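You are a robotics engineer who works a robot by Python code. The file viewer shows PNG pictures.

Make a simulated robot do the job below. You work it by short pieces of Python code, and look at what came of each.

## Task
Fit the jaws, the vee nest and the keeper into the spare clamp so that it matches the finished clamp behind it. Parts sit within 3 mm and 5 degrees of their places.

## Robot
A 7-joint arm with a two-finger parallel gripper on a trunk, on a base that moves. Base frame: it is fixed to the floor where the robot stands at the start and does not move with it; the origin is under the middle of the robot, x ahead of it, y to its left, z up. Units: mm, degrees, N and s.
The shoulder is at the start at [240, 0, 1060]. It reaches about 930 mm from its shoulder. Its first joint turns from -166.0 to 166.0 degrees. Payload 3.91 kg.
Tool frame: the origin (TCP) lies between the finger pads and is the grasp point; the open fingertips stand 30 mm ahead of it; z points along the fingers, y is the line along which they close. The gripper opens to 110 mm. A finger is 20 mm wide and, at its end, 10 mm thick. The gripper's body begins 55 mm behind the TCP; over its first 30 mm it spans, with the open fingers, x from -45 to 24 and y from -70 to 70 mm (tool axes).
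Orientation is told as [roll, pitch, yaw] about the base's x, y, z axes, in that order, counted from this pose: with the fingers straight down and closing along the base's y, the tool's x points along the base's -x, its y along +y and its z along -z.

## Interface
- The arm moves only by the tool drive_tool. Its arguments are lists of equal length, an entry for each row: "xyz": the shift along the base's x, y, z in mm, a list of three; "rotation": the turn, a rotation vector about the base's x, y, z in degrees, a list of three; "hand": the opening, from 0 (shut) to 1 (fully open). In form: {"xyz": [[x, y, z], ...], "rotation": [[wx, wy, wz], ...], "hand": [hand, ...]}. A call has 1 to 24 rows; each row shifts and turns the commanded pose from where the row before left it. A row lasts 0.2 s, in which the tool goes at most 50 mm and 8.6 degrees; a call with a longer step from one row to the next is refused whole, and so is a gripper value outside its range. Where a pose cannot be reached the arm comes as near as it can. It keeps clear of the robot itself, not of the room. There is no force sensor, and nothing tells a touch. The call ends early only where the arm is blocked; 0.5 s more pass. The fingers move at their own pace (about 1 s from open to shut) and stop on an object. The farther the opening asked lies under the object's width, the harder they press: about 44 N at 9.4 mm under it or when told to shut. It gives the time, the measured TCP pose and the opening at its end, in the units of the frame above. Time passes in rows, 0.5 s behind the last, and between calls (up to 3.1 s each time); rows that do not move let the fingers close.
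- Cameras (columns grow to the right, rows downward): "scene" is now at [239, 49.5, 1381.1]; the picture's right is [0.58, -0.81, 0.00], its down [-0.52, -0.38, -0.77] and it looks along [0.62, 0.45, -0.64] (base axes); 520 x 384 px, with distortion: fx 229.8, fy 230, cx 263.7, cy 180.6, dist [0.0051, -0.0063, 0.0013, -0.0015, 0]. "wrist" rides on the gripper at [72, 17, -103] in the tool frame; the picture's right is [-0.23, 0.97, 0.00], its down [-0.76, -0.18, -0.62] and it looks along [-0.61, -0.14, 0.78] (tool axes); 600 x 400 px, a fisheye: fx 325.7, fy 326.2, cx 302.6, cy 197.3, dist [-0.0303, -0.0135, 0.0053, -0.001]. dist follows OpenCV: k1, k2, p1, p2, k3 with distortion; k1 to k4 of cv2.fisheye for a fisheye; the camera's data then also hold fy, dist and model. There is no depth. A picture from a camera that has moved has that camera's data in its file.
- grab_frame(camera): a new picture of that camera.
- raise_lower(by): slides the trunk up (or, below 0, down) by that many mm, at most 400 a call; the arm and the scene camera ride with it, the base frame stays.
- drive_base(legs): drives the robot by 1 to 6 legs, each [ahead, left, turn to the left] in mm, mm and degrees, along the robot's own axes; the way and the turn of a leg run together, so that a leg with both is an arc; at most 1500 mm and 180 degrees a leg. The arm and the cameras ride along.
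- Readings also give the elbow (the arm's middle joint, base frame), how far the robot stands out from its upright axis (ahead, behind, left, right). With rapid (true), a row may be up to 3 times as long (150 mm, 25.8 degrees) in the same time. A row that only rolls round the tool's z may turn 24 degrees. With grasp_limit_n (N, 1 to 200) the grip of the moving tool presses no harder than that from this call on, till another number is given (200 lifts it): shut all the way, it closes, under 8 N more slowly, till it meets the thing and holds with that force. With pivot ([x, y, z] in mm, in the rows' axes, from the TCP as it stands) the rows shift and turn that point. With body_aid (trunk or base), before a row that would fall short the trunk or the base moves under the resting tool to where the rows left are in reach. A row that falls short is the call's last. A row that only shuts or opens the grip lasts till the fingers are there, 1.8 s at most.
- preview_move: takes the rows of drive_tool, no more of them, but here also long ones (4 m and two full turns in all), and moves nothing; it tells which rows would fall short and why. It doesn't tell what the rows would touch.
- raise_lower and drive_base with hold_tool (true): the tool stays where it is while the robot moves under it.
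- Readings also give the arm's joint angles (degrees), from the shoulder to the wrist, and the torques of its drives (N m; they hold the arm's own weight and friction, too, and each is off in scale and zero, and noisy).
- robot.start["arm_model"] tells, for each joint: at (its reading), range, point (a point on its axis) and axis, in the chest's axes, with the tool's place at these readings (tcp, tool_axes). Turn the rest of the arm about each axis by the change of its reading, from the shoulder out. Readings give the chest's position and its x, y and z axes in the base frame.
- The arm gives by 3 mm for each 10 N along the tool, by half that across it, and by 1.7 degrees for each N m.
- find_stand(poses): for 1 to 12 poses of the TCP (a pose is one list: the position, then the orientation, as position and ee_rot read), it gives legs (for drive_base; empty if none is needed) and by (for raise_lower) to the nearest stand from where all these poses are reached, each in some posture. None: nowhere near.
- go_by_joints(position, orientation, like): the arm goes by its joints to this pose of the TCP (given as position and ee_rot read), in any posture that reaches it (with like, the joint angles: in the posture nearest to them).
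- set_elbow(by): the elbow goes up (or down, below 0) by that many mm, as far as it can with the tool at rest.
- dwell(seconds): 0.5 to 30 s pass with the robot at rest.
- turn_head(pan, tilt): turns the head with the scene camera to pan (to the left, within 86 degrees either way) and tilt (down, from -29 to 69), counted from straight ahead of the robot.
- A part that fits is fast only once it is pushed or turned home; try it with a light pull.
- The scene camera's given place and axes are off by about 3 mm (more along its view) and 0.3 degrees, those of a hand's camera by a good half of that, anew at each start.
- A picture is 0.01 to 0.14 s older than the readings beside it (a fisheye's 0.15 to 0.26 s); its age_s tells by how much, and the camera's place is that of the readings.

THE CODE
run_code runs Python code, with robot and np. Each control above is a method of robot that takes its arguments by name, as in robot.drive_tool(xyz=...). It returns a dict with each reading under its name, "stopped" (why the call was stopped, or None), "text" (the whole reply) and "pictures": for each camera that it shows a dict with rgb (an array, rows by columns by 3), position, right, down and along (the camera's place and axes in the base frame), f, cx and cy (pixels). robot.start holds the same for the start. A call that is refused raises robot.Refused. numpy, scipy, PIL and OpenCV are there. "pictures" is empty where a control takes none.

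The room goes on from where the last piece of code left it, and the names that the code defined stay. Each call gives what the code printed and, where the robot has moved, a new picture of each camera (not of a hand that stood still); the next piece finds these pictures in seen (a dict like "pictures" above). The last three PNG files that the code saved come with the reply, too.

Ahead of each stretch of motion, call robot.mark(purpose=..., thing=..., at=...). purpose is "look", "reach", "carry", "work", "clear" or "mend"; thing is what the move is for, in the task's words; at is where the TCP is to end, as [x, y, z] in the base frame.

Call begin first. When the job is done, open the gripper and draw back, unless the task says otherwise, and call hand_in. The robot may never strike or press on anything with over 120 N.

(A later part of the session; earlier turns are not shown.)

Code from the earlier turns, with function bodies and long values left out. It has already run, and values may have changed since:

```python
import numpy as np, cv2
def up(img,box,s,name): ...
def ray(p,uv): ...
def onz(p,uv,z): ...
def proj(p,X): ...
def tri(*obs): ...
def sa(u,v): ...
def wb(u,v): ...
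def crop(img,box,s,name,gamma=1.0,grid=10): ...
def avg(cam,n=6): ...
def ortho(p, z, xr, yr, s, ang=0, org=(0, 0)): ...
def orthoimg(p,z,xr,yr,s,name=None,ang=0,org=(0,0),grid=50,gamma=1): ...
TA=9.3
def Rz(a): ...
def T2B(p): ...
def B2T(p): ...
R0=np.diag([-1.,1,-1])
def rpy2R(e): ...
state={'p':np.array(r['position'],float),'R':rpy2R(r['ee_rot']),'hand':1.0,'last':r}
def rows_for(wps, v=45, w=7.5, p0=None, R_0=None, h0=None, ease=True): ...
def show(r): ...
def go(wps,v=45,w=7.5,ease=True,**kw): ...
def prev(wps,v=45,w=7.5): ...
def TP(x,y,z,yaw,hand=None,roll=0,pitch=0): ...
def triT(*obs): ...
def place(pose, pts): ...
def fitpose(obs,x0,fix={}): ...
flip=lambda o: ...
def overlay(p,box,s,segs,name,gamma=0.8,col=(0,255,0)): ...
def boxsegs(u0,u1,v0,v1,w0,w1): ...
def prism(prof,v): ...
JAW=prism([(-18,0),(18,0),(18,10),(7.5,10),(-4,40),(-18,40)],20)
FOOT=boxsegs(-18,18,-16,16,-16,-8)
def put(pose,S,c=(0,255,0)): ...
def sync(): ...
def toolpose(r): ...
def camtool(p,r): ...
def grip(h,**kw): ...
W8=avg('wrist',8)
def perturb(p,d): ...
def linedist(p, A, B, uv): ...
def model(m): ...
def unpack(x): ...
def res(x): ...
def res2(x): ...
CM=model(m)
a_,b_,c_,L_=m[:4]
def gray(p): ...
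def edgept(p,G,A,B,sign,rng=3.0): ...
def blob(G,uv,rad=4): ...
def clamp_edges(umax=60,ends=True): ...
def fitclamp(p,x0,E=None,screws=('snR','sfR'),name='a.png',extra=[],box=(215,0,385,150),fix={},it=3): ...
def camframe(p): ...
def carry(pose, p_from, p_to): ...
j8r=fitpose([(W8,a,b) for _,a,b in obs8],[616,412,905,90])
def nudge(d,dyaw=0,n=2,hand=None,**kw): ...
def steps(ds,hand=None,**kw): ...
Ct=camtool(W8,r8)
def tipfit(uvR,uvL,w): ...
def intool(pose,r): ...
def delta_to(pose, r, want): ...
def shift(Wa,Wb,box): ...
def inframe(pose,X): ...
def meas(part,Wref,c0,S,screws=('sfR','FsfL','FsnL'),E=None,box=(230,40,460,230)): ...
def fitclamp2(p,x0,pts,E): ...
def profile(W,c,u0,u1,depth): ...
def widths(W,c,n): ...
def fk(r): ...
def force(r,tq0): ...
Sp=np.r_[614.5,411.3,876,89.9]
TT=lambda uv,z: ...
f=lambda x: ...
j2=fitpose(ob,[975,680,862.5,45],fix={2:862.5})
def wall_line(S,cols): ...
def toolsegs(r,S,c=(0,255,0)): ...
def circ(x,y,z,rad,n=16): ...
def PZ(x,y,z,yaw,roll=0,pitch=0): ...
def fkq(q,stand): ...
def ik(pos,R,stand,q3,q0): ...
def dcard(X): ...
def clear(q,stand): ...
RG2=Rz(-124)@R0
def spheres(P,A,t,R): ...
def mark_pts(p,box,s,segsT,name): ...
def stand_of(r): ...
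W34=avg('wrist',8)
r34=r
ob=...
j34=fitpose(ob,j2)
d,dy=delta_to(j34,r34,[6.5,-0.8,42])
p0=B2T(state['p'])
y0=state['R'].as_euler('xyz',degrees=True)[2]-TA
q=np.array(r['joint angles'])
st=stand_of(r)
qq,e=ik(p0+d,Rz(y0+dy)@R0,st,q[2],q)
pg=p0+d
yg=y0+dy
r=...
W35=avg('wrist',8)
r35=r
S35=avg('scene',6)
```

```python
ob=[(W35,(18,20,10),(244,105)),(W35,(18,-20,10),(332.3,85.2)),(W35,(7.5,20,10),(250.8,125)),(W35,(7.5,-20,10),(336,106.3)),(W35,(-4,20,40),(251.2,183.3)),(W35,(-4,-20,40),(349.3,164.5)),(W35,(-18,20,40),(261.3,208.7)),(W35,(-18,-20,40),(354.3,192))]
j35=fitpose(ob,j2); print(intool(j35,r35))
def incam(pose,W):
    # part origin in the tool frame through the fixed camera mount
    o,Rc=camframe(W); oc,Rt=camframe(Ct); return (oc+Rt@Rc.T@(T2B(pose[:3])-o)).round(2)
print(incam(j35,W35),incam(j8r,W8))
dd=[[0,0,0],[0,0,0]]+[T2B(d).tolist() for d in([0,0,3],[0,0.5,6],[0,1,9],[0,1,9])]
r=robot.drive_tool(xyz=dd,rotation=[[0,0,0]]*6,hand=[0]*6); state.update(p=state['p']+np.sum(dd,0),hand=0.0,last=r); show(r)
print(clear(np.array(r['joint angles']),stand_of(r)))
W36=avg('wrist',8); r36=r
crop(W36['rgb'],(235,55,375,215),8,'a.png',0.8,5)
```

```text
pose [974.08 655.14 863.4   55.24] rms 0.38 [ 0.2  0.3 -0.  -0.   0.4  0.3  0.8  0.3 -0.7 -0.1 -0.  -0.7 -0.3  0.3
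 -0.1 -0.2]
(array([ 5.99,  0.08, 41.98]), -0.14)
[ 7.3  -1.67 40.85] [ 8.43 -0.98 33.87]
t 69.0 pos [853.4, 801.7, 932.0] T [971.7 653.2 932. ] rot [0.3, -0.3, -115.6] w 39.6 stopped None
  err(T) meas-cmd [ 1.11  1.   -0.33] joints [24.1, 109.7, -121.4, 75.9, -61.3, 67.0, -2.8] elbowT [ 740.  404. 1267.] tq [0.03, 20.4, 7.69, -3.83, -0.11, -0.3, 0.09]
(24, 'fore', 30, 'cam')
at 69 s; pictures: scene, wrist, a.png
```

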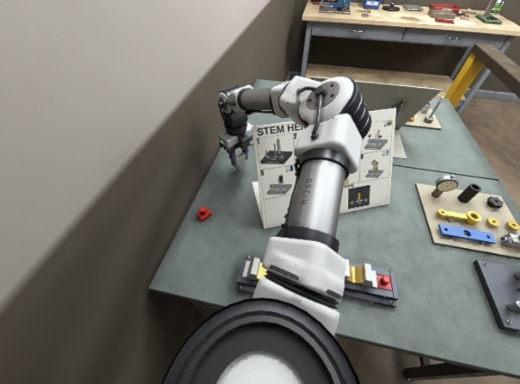

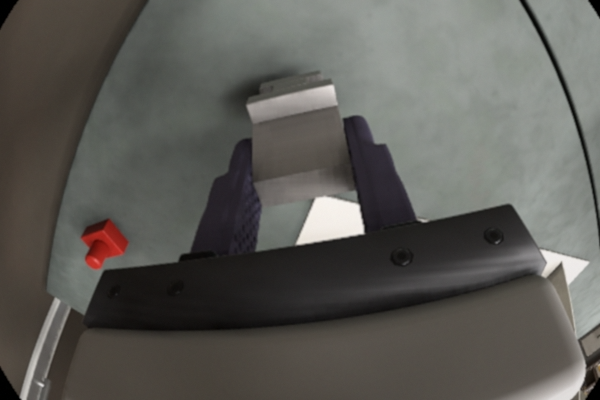

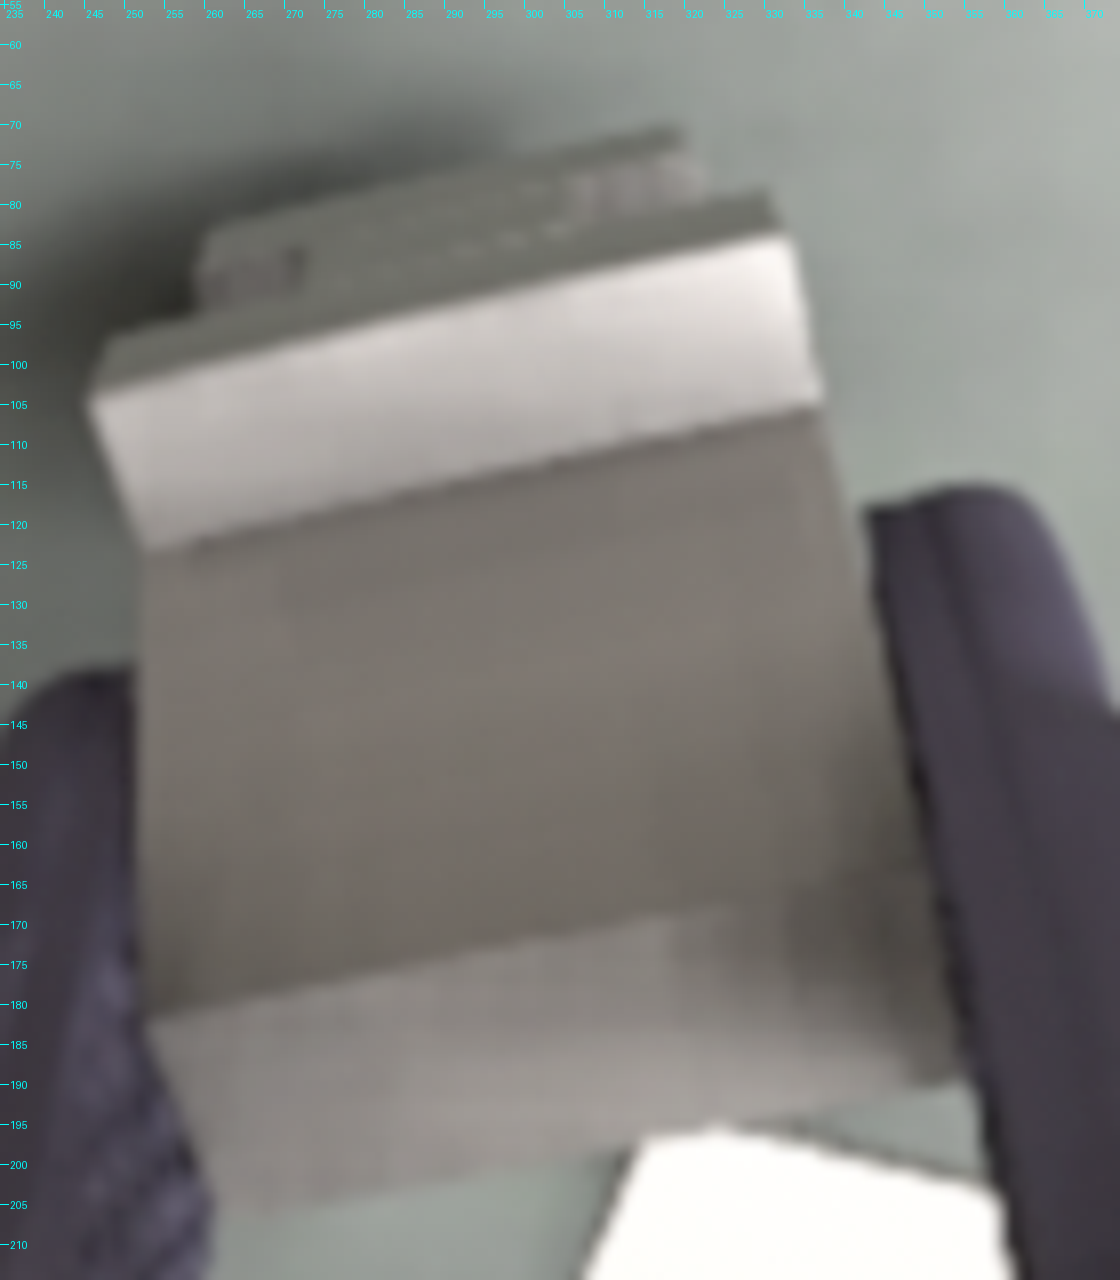

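```python
ob=[(W36,(18,20,10),(245.2,104.2)),(W36,(18,-20,10),(333.2,83.7)),(W36,(7.5,20,10),(252,123.7)),(W36,(7.5,-20,10),(337.2,105)),(W36,(-4,20,40),(252.5,182)),(W36,(-18,20,40),(262,207)),(W36,(-18,-20,40),(355.7,190)),(W36,(18,20,2),(248.3,96.7)),(W36,(18,-20,2),(330.6,77.7))]
j36=fitpose(ob,j35+[0,0,27,0]); print(incam(j36,W36))
path=[(972,657,975),(955,661,1015),(890,663,1030),(800,655,1025),(720,630,1015)]
st=stand_of(r); q=np.array(r['joint angles']); worst=[]
for pt in path:
    for q3 in(-115,-100,-88):
        qq,e=ik(np.array(pt,float),Rz(-125)@R0,st,q3,q); worst.append((pt,q3,round(e),clear(qq,st)))
[print(w) for w in worst]
ok=min(min(w[3][0],w[3][2]) for w in worst if w[2]<1)>15
robot.mark(purpose="carry",thing="second jaw",at=T2B([615,419,918]).tolist())
wps=[TP(*pt,yw,roll=0.2) for pt,yw in zip(path,(-125,-125,-125,-130,-145))]
prev(wps,v=32)
if ok:
    r=go(wps,v=32)
    W37=avg('wrist',6); print(shift(W36,W37,(255,90,335,125)))
```

```text
pose [974.28 660.24 890.36  55.49] rms 0.44 [ 0.  -0.3 -0.2 -0.2  0.2  0.2  0.4 -0.1 -0.7 -0.6  0.4  0.3 -0.3 -0.4
 -0.5  0.9  0.9  0.4]
[ 7.72 -1.14 41.43]
((972, 657, 975), -115, 0, (54, 'fore', 27, 'cam'))
((972, 657, 975), -100, 0, (46, 'fore', 27, 'cam'))
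((972, 657, 975), -88, 0, (34, 'fore', 27, 'cam'))
((955, 661, 1015), -115, 0, (49, 'block', 23, 'cam'))
((955, 661, 1015), -100, 0, (49, 'block', 23, 'cam'))
((955, 661, 1015), -88, 0, (49, 'block', 23, 'cam'))
((890, 663, 1030), -115, 2, (33, 'block', 20, 'cam'))
((890, 663, 1030), -100, 0, (33, 'block', 21, 'cam'))
((890, 663, 1030), -88, 0, (33, 'block', 21, 'cam'))
((800, 655, 1025), -115, 26, (41, 'body', 12, 'cam'))
((800, 655, 1025), -100, 0, (40, 'body', 29, 'cam'))
((800, 655, 1025), -88, 0, (40, 'body', 29, 'cam'))
((720, 630, 1015), -115, 49, (54, 'body', 28, 'cam'))
((720, 630, 1015), -100, 12, (78, 'body', 49, 'cam'))
((720, 630, 1015), -88, 0, (88, 'body', 54, 'cam'))
12 every row is in reach
t 71.9 pos [608.0, 738.3, 1016.3] T [ 719.3  630.3 1016.3] rot [0.0, 0.0, -135.7] w 39.6 stopped None
  err(T) meas-cmd [-0.68  0.34  1.3 ] joints [48.5, 108.9, -88.8, 128.3, -74.3, 79.3, 55.7] elbowT [ 691.  276. 1275.] tq [-0.12, 12.37, 8.38, -2.48, -0.17, -0.21, 0.1]
(0, 0, 0.98)
at 72 s; pictures: scene, wrist
```

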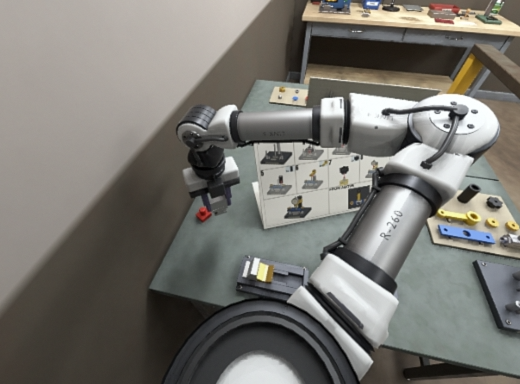

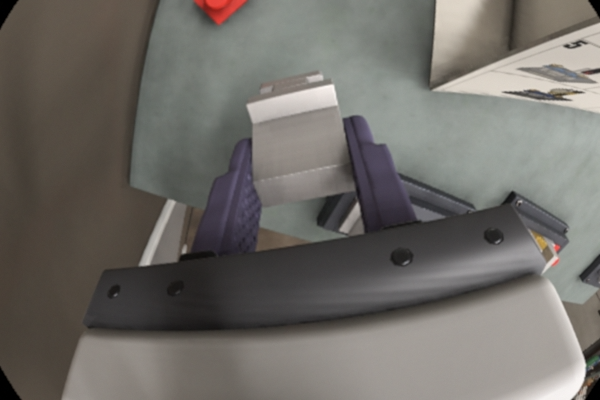

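```python
r=robot.drive_base(legs=[[-115,0,0]]); state['last']=r; sync(); show(r); print(stand_of(r))
pT=B2T(state['p'])
wps=[TP(608,540,1005,-190),TP(611,460,990,-240),TP(613,421,970,-268),TP(613,419,949,-270)]
prev(wps,v=30,w=7.5)
r=go(wps,v=30,w=7.5)
W38=avg('wrist',8); r38=r; print(shift(W36,W38,(255,90,335,125)))
crop(W38['rgb'],(180,0,420,220),6,'a.png',0.7)
```

```text
t 73.4 pos [501.7, 696.7, 1016.3] T [ 607.7  606.5 1016.3] rot [0.1, 0.0, -135.7] w 39.6 stopped None
  err(T) meas-cmd [0. 0. 0.] joints [48.4, 108.9, -88.9, 128.2, -74.3, 79.3, 55.6] elbowT [ 578.  250. 1278.] tq [0.31, 12.35, 8.59, -2.08, -0.21, -0.26, 0.08]
(np.float64(45.39980610090572), np.float64(375.37030840494225), 11.7, np.float64(101.40000000000009))
19 every row is in reach
t 77.6 pos [536.7, 512.5, 947.7] T [612.5 419.  947.7] rot [-0.1, -0.1, 99.2] w 39.6 stopped None
  err(T) meas-cmd [-0.53  0.03 -1.3 ] joints [79.9, 107.0, -98.7, 136.8, -84.4, 71.6, 156.8] elbowT [ 444.  117. 1261.] tq [0.44, 12.12, 8.12, -0.71, 0.01, -0.08, 0.01]
(-4, 0, 0.84)
at 78 s; pictures: scene, wrist, a.png
```

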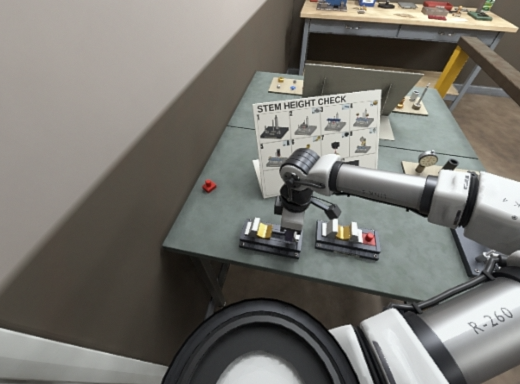

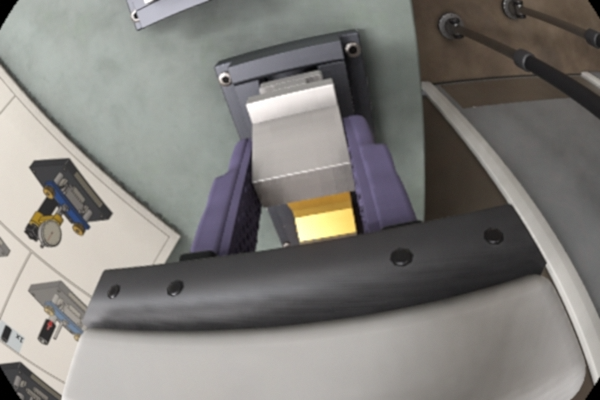

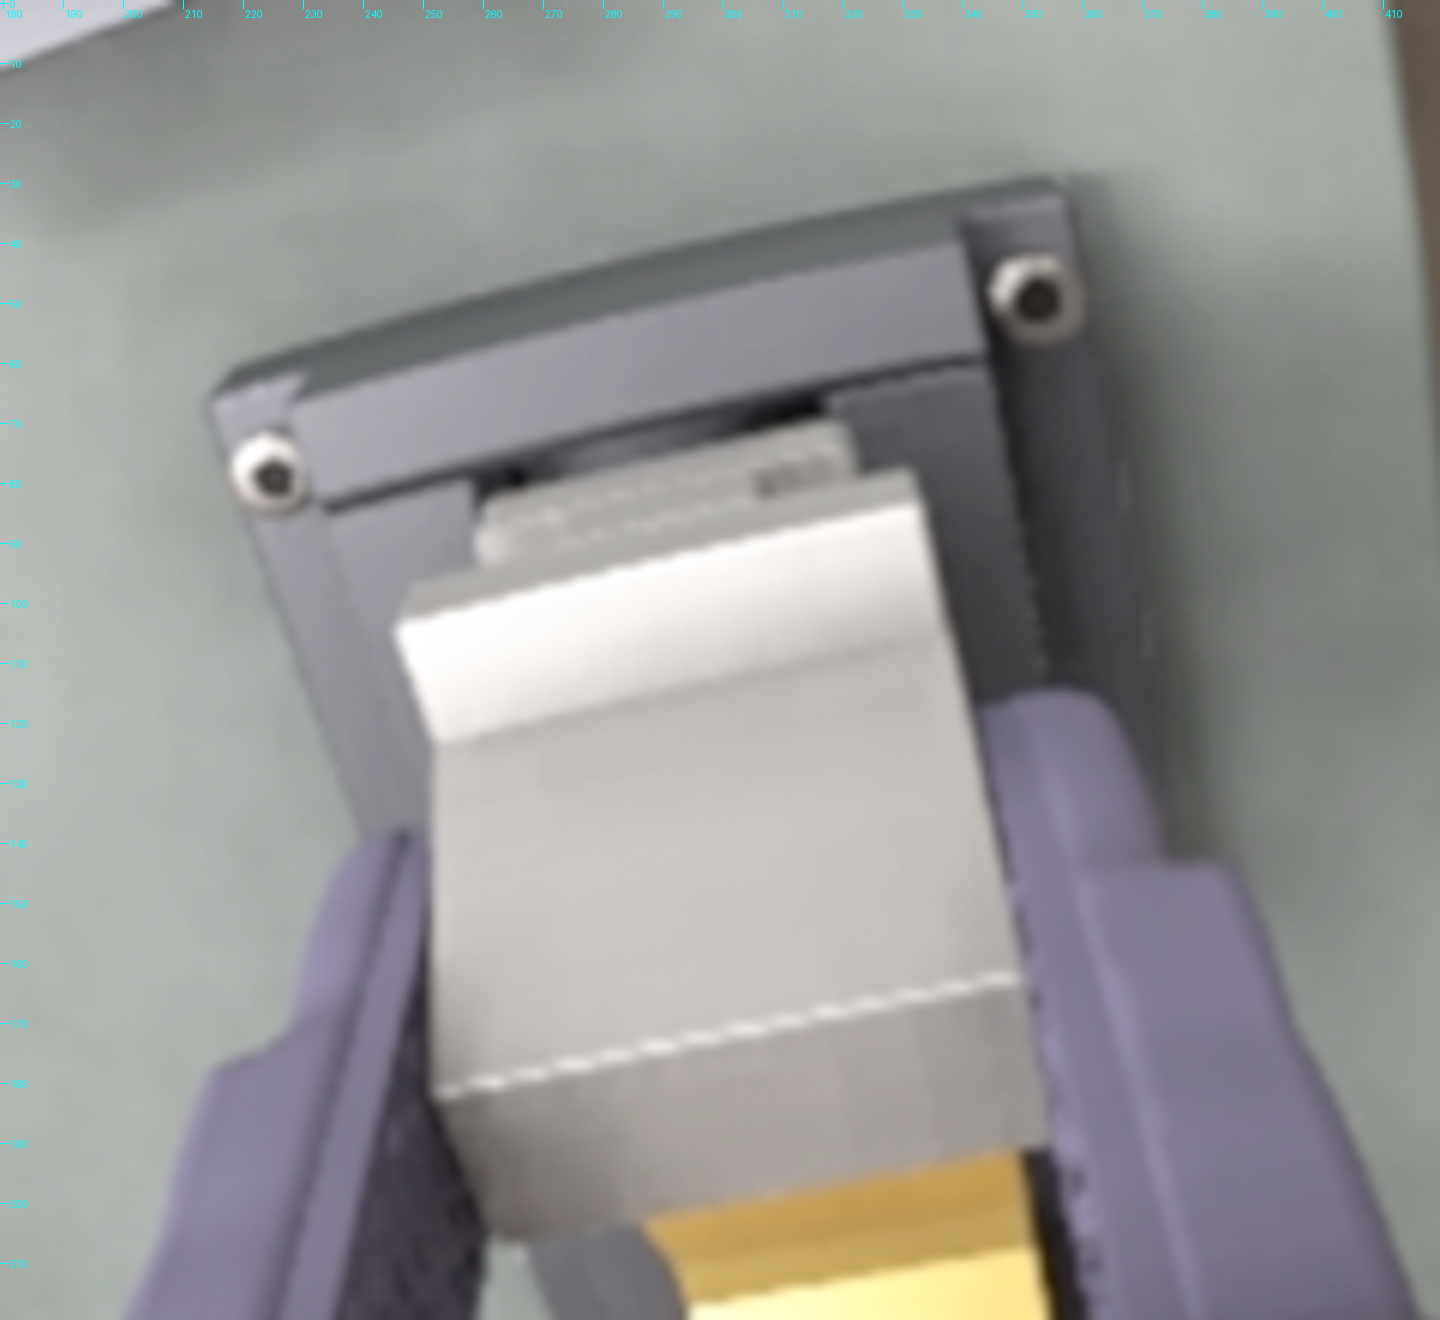

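```python
def fit_screws(W,c0,names=('snR','sfR'),extra=[],seed=None):
    G=gray(W); ob=[]
    for i,n in enumerate(names):
        uv=blob(G,proj(W,place(c0,CM[n]))[0] if seed is None else seed[i],4); ob.append((W,CM[n],uv))
    print([o[2].round(2) for o in ob])
    return fitpose(ob+[(W,CM[n],uv) for n,uv in extra],c0)
WIN=[((-a_,b_,0),(L_,b_,0)),((-a_,-b_,0),(L_,-b_,0)),((a_,c_,0),(a_,b_,0)),((a_,-c_,0),(a_,-b_,0)),((-a_,32,0),(-a_,-32,0)),((-30.4,32,0),(-30.4,-32,0)),((-30.4,32,0),(L_,32,0)),((-30.4,-32,0),(L_,-32,0))]
c38=fit_screws(W38,Sp,seed=[(352.3,49.5),(225,78.7)])
c38b=fit_screws(W38,c38,names=('snR','sfR','FsfL'),seed=[(352.3,49.5),(225,78.7),(136,14)])
j38=carry(j36,W36,W38); print('rel',(j38-c38-[0,0,0,-180]).round(2),(j38-c38b-[0,0,0,-180]).round(2))
overlay(W38,(205,20,375,125),10,put(c38,WIN,(255,255,0))+put(j38,FOOT,(255,0,0))+put(j38,JAW,(0,255,0)),'a.png',0.8)
```

```text
[array([352.31,  49.69]), array([225.31,  79.43])]
pose [615.48 414.67 875.12  90.13] rms 0.0 [-0. -0. -0. -0.]
[array([352.31,  49.69]), array([225.31,  79.43]), array([135.31,  15.61])]
pose [615.44 414.27 876.46  90.13] rms 0.32 [ 0.3 -0.2 -0.6  0.1  0.4  0.1]
rel [-2.92 -3.28 30.65  0.09] [-2.87 -2.89 29.31  0.09]
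at 78 s; pictures: a.png
```

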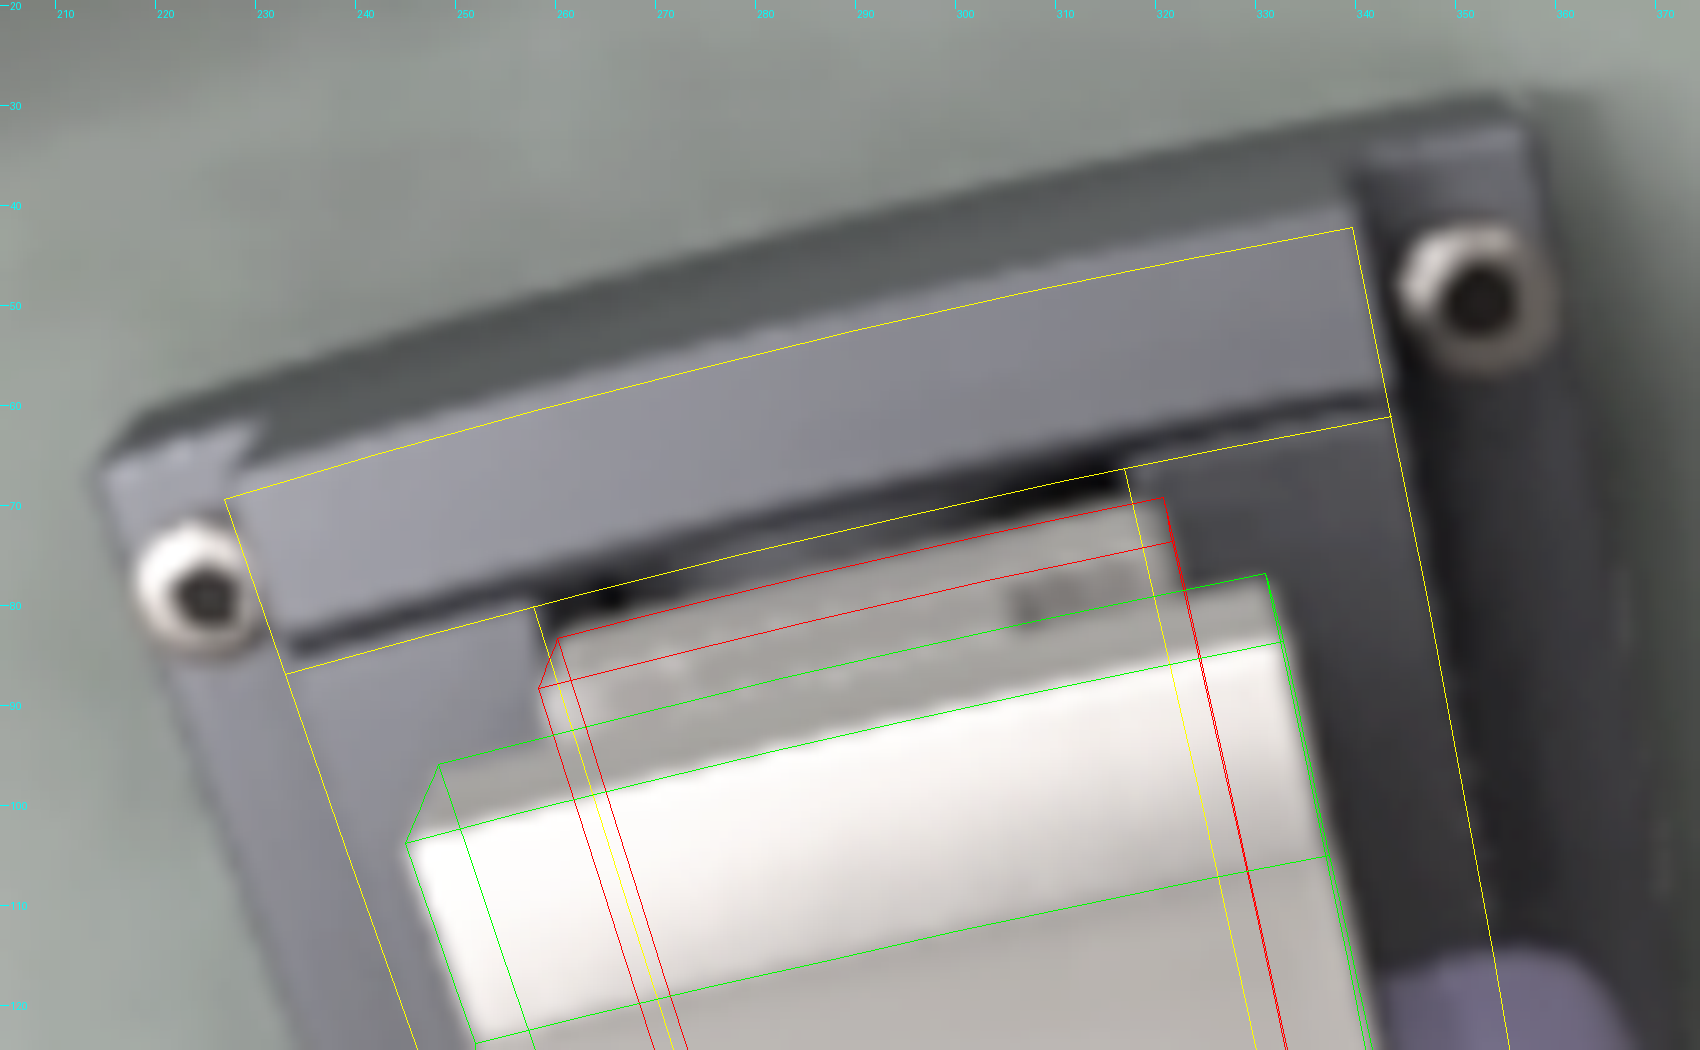

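```python
r=nudge([2.9,2.7,-10.5],0,3)
def measB(c0,part=None,Wref=None,S=FOOT,names=('snR','sfR'),box=(205,20,385,135)):
    W=avg('wrist',8); j=carry(j36 if part is None else part,W36 if Wref is None else Wref,W)
    c=fit_screws(W,c0,names); print('rel',(j-c-[0,0,0,-180]).round(2))
    overlay(W,box,9,put(c,WIN,(255,255,0))+put(j,S,(255,0,0)),'a.png',0.8); return W,j,c
W39,j39,c39=measB(c38)
```

```text
t 78.7 pos [538.4, 514.7, 938.5] T [614.5 420.9 938.5] rot [-0.1, -0.2, 99.4] w 39.6 stopped None
  err(T) meas-cmd [-1.4  -0.77  0.  ] joints [78.6, 106.3, -100.4, 136.4, -86.0, 71.0, 157.5] elbowT [ 452.  117. 1257.] tq [0.15, 11.3, 7.57, -0.83, -0.15, -0.26, 0.12]
[array([358.71,  49.06]), array([223.64,  79.94])]
pose [616.44 414.93 876.24  90.09] rms 0.0 [ 0.  0. -0. -0.]
rel [-0.56 -0.61 19.34  0.26]
at 79 s; pictures: scene, wrist, a.png
```

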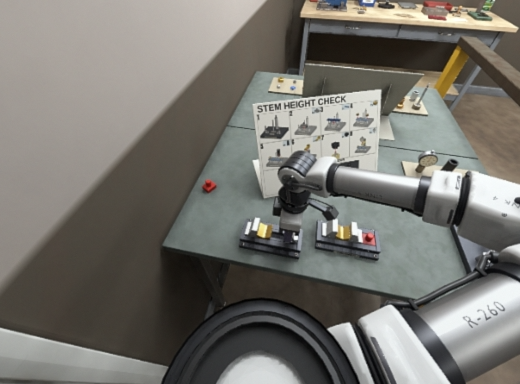

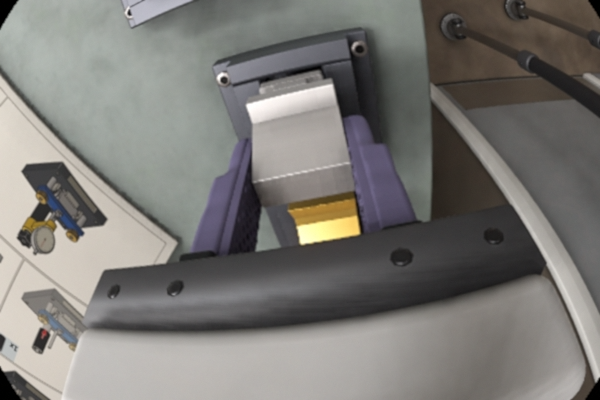

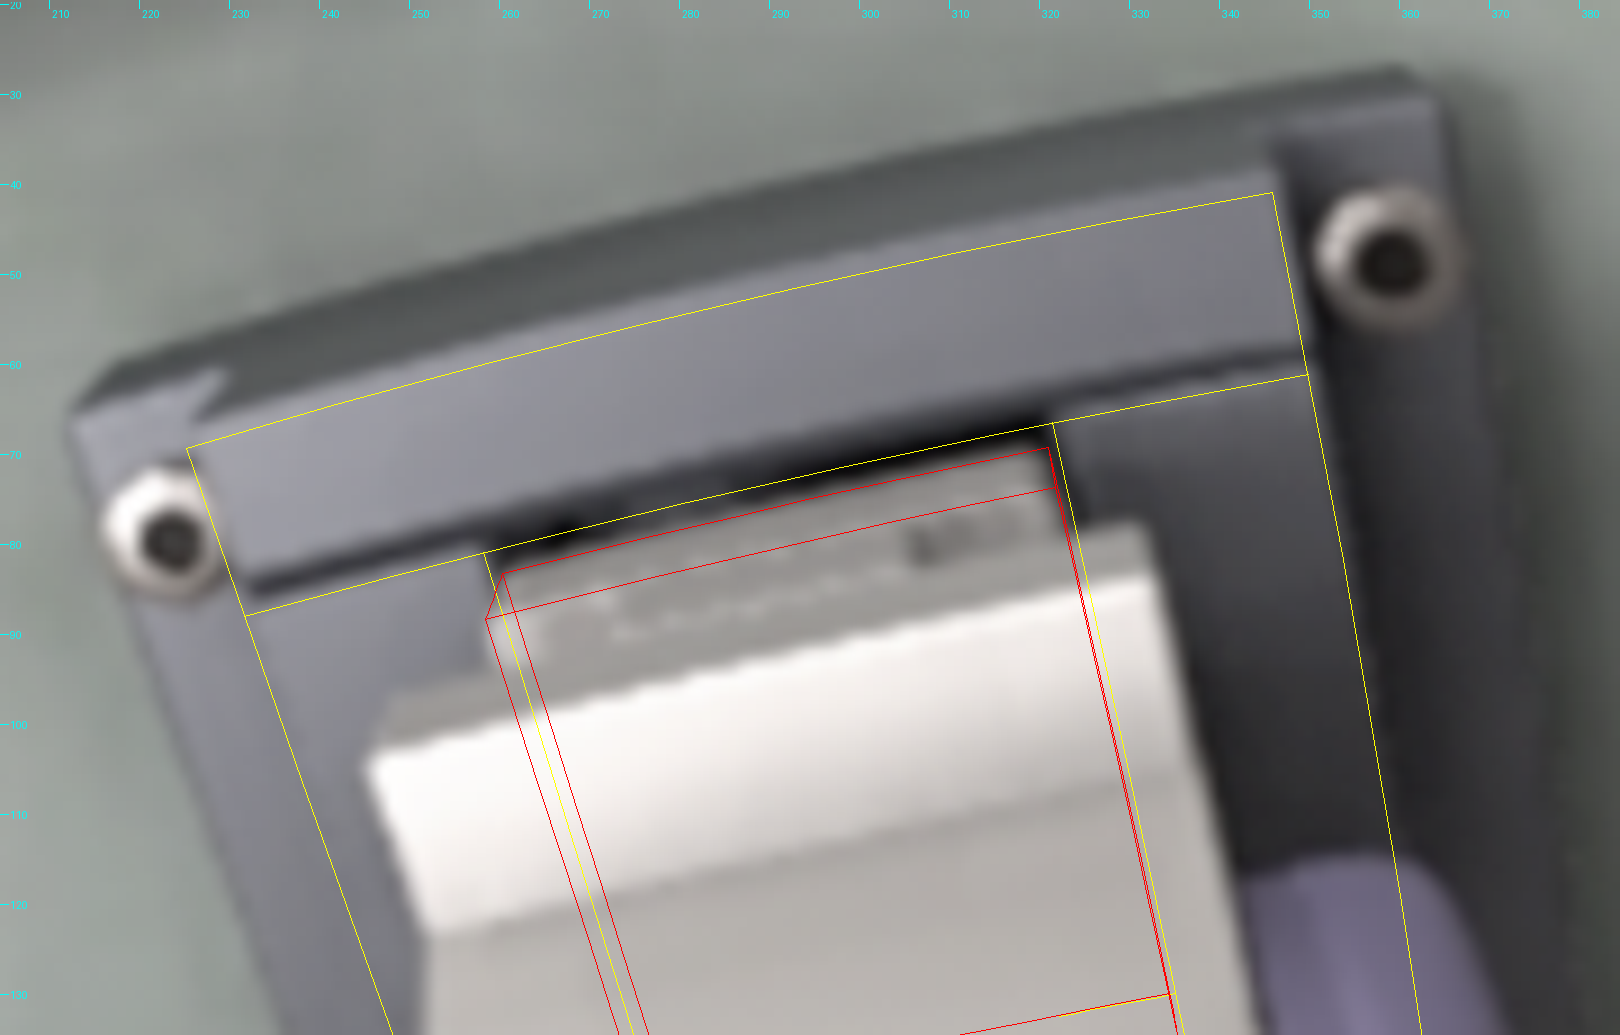

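```python
TQ0=np.array([0.3,11.7,7.85,-0.8,-0.07,-0.17,0.07])
r=nudge([0.5,0.1,-8.5],-0.2,3)
W40,j40,c40=measB(c39,S=JAW); F=force(r,TQ0); print('force',F)
rel=j40-c40
if rel[2]<13.5 and F[2]<5:
    r=nudge([-rel[0]*0.5,0,-(rel[2]+1.0)],0,3)
    W40,j40,c40=measB(c40,S=JAW); print('force',force(r,TQ0))
```

```text
t 79.6 pos [539.3, 515.7, 930.8] T [615.6 421.8 930.8] rot [0.1, -0.1, 98.9] w 39.6 stopped None
  err(T) meas-cmd [-0.85 -0.03  0.8 ] joints [78.0, 105.7, -101.8, 136.0, -87.1, 70.6, 158.2] elbowT [ 453.  119. 1251.] tq [-0.27, 12.19, 8.38, -1.21, -0.52, -0.33, 0.06]
[array([360.78,  50.95]), array([221.33,  83.95])]
pose [614.36 414.71 875.26  90.04] rms 0.0 [ 0.  0. -0.  0.]
rel [-0.1  -0.5  12.62 -0.14]
force [-1.8 -0.2 -0.5]
t 80.5 pos [539.5, 515.3, 919.8] T [615.7 421.3 919.8] rot [0.2, -0.1, 98.9] w 39.6 stopped None
  err(T) meas-cmd [-0.76 -0.46  3.42] joints [77.4, 104.9, -103.6, 135.6, -88.7, 70.0, 158.6] elbowT [ 460.  120. 1248.] tq [-0.19, 10.96, 6.2, -1.66, -0.73, -0.62, 0.09]
[array([363.86,  55.95]), array([216.72,  90.72])]
pose [614.94 414.85 874.6   89.95] rms 0.0 [-0.  0. -0. -0.]
rel [-0.3  -0.75  2.15 -0.08]
force [-3.2 -0.7  8.4]
at 80 s; pictures: scene, wrist, a.png
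```

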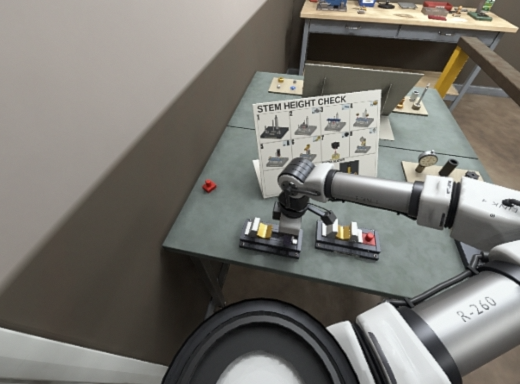

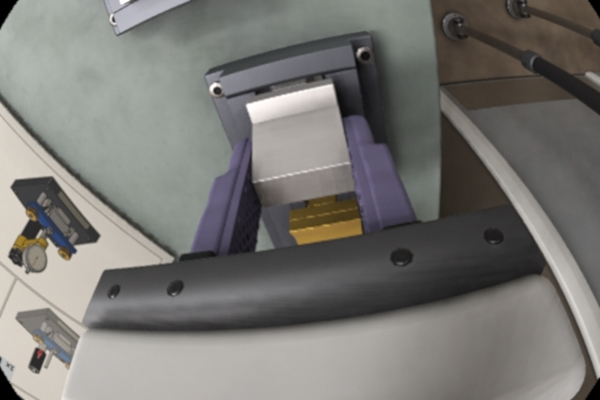

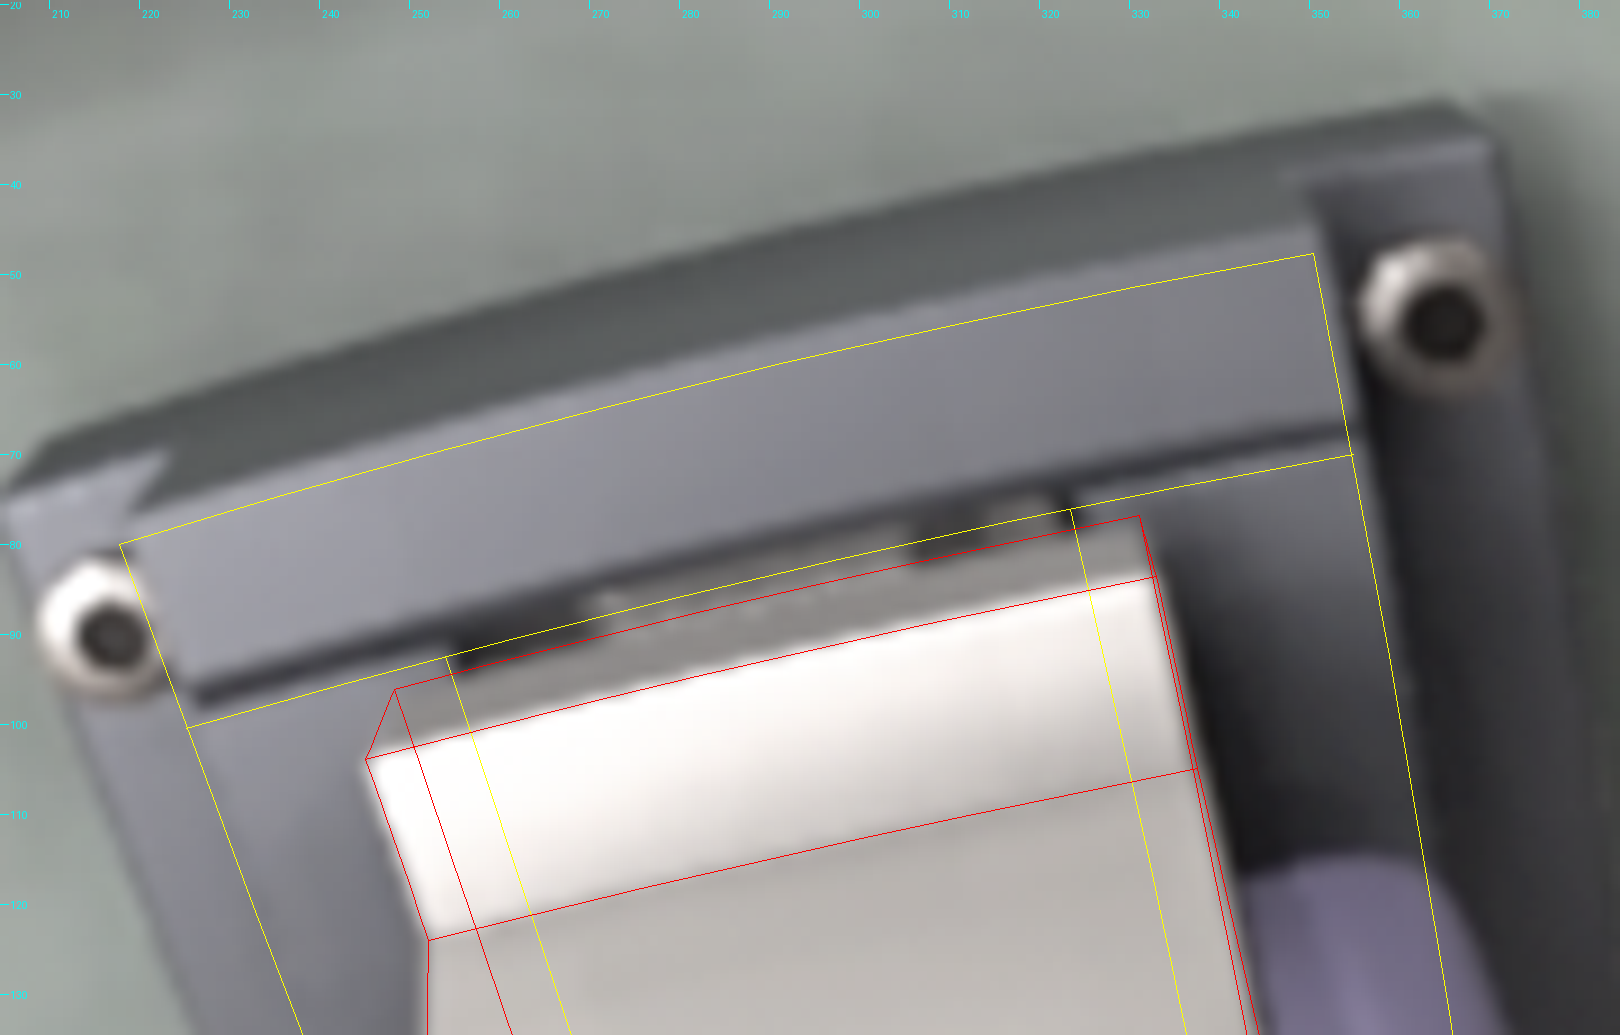

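```python
robot.mark(purpose="work",thing="second jaw: slide up to the vee nest",at=T2B([615,459,919]).tolist())
r=nudge([-0.4,6.5,0.3],0,2)
W41,j41,c41=measB(c40+[0,0,0,0],S=JAW,box=(195,10,385,135)); print('force',force(r,TQ0))
```

```text
t 81.1 pos [539.1, 521.3, 920.5] T [616.3 427.3 920.5] rot [0.1, 0.0, 99.0] w 39.6 stopped None
  err(T) meas-cmd [ 0.21 -0.97  3.82] joints [76.5, 104.9, -103.5, 135.7, -88.8, 70.1, 159.6] elbowT [ 465.  121. 1249.] tq [-0.45, 10.62, 6.78, -0.35, -0.41, -0.94, 0.11]
[array([363.15,  51.19]), array([214.07,  87.06])]
pose [616.08 417.56 877.44  90.26] rms 0.0 [ 0.  0.  0. -0.]
rel [-0.43  2.24  0.49 -0.23]
force [-1.9 -2.5  6.7]
at 81 s; pictures: scene, wrist, a.png
```

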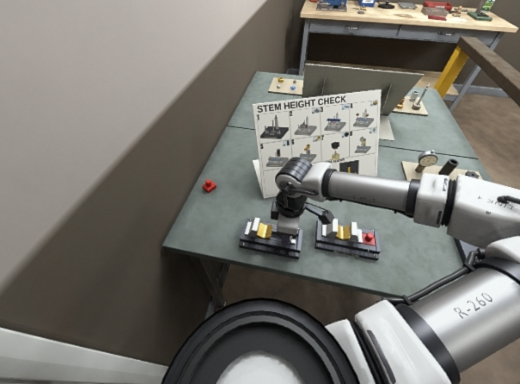

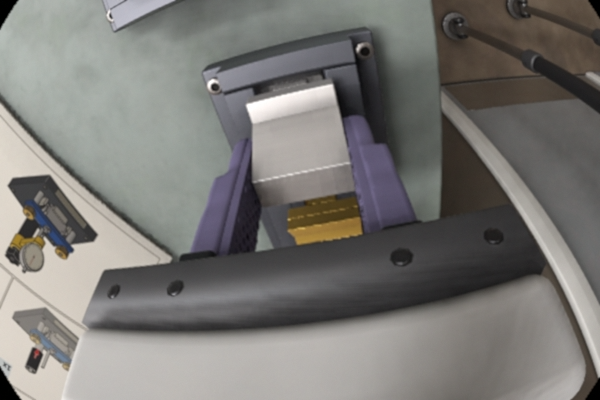

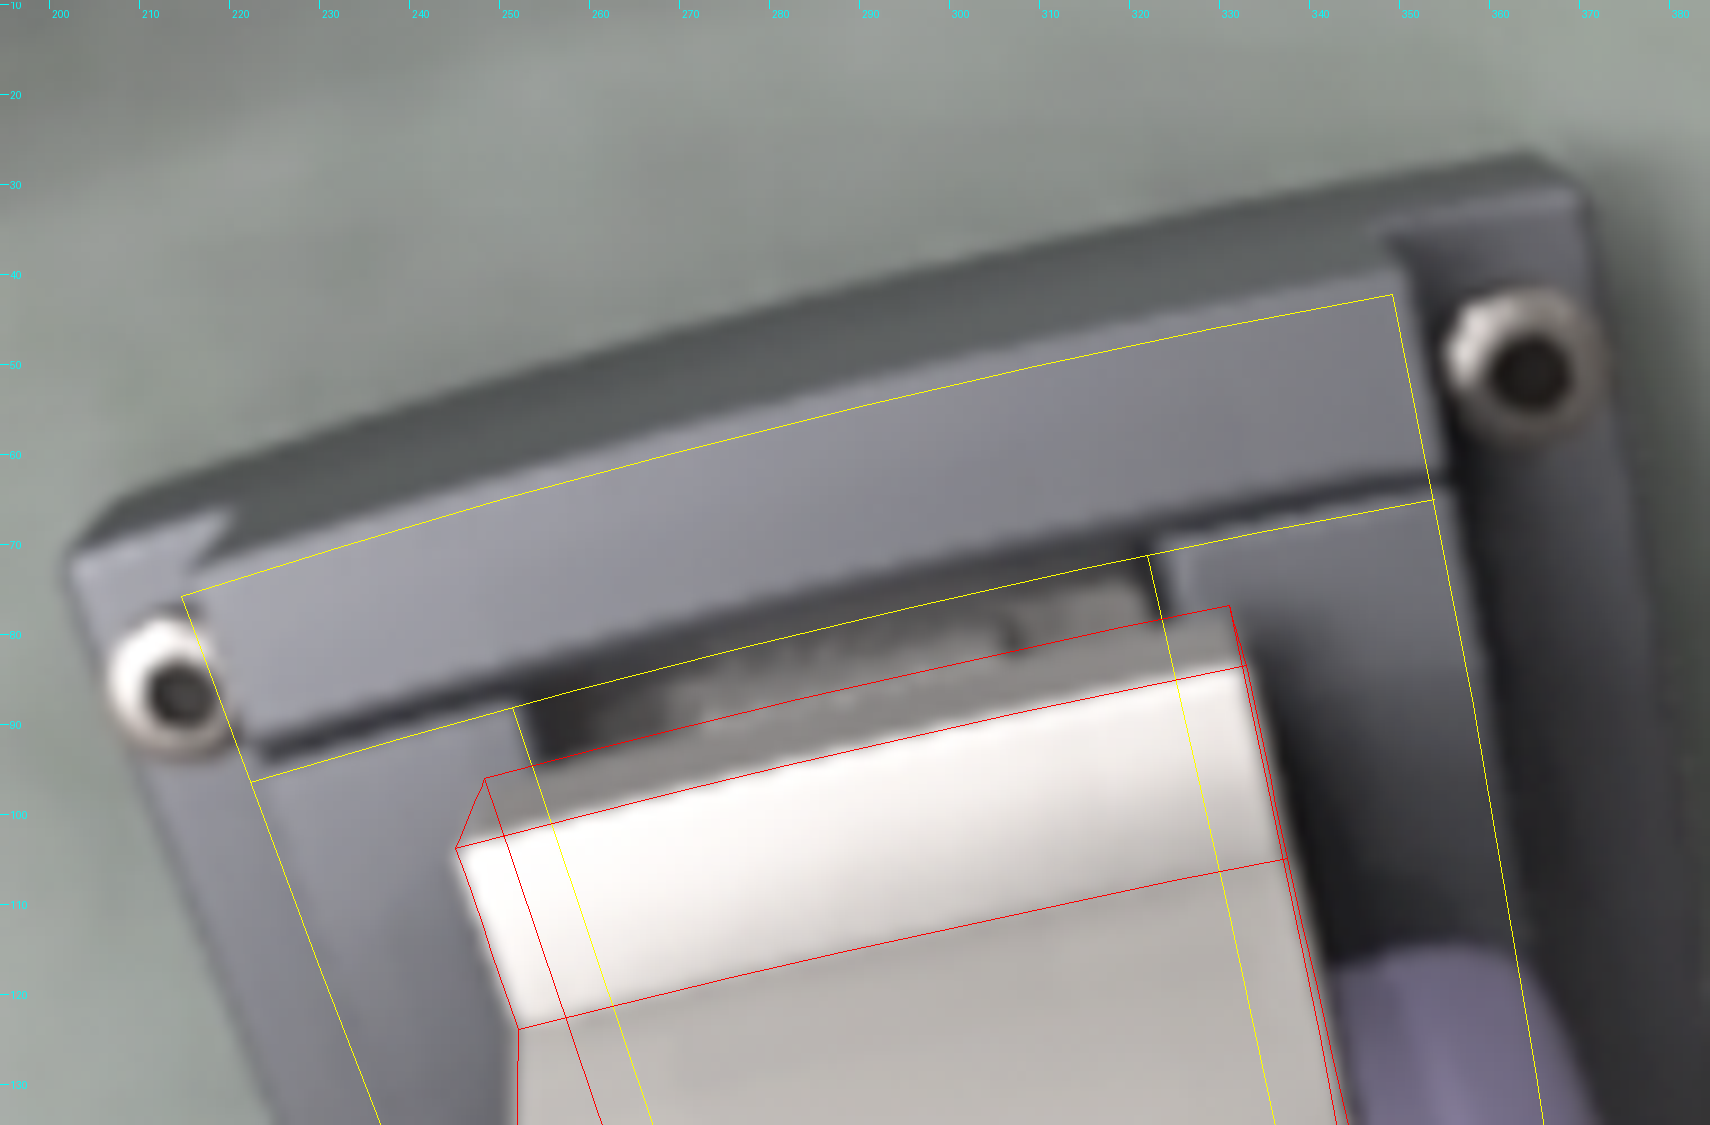

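```python
r=steps([[0,3,0.5],[0,4,0.5]])
W42,j42,c42=measB(c41,S=JAW,box=(190,0,385,135)); F=force(r,TQ0); print('force',F)
u=(j42-c42)[1]
if F[1]>-6 and u>6:
    rem=37.6-u+1.0
    r=steps([[0,rem*f_,0] for f_ in (0.18,0.28,0.26,0.15,0.08,0.05)])
    W43=avg('wrist',8); print('force',force(r,TQ0))
    crop(W43['rgb'],(170,0,420,230),6,'a.png',0.8)
```

```text
t 81.8 pos [537.6, 528.3, 919.1] T [615.9 434.5 919.1] rot [0.2, -0.1, 98.9] w 39.6 stopped None
  err(T) meas-cmd [-0.14 -0.82  1.42] joints [75.2, 104.8, -103.5, 135.7, -88.8, 70.2, 160.9] elbowT [ 475.  127. 1246.] tq [-0.26, 12.11, 8.08, -1.22, -0.72, -0.93, 0.12]
[array([361.02,  40.01]), array([210.26,  76.85])]
pose [616.64 419.8  877.07  90.22] rms 0.0 [-0. -0. -0. -0.]
rel [-0.48  8.3   0.39 -0.19]
force [-3.2 -1.8  2.1]
t 83.2 pos [532.8, 553.2, 919.4] T [615.2 459.8 919.4] rot [0.2, 0.5, 99.3] w 39.6 stopped None
  err(T) meas-cmd [-0.85 -5.78  1.72] joints [70.3, 104.5, -103.4, 135.3, -88.9, 71.0, 165.1] elbowT [ 496.  144. 1241.] tq [-4.84, 9.06, 9.21, -0.25, -0.11, -3.41, 0.39]
force [ -3.4 -13.    6.5]
at 83 s; pictures: scene, wrist, a.png
```

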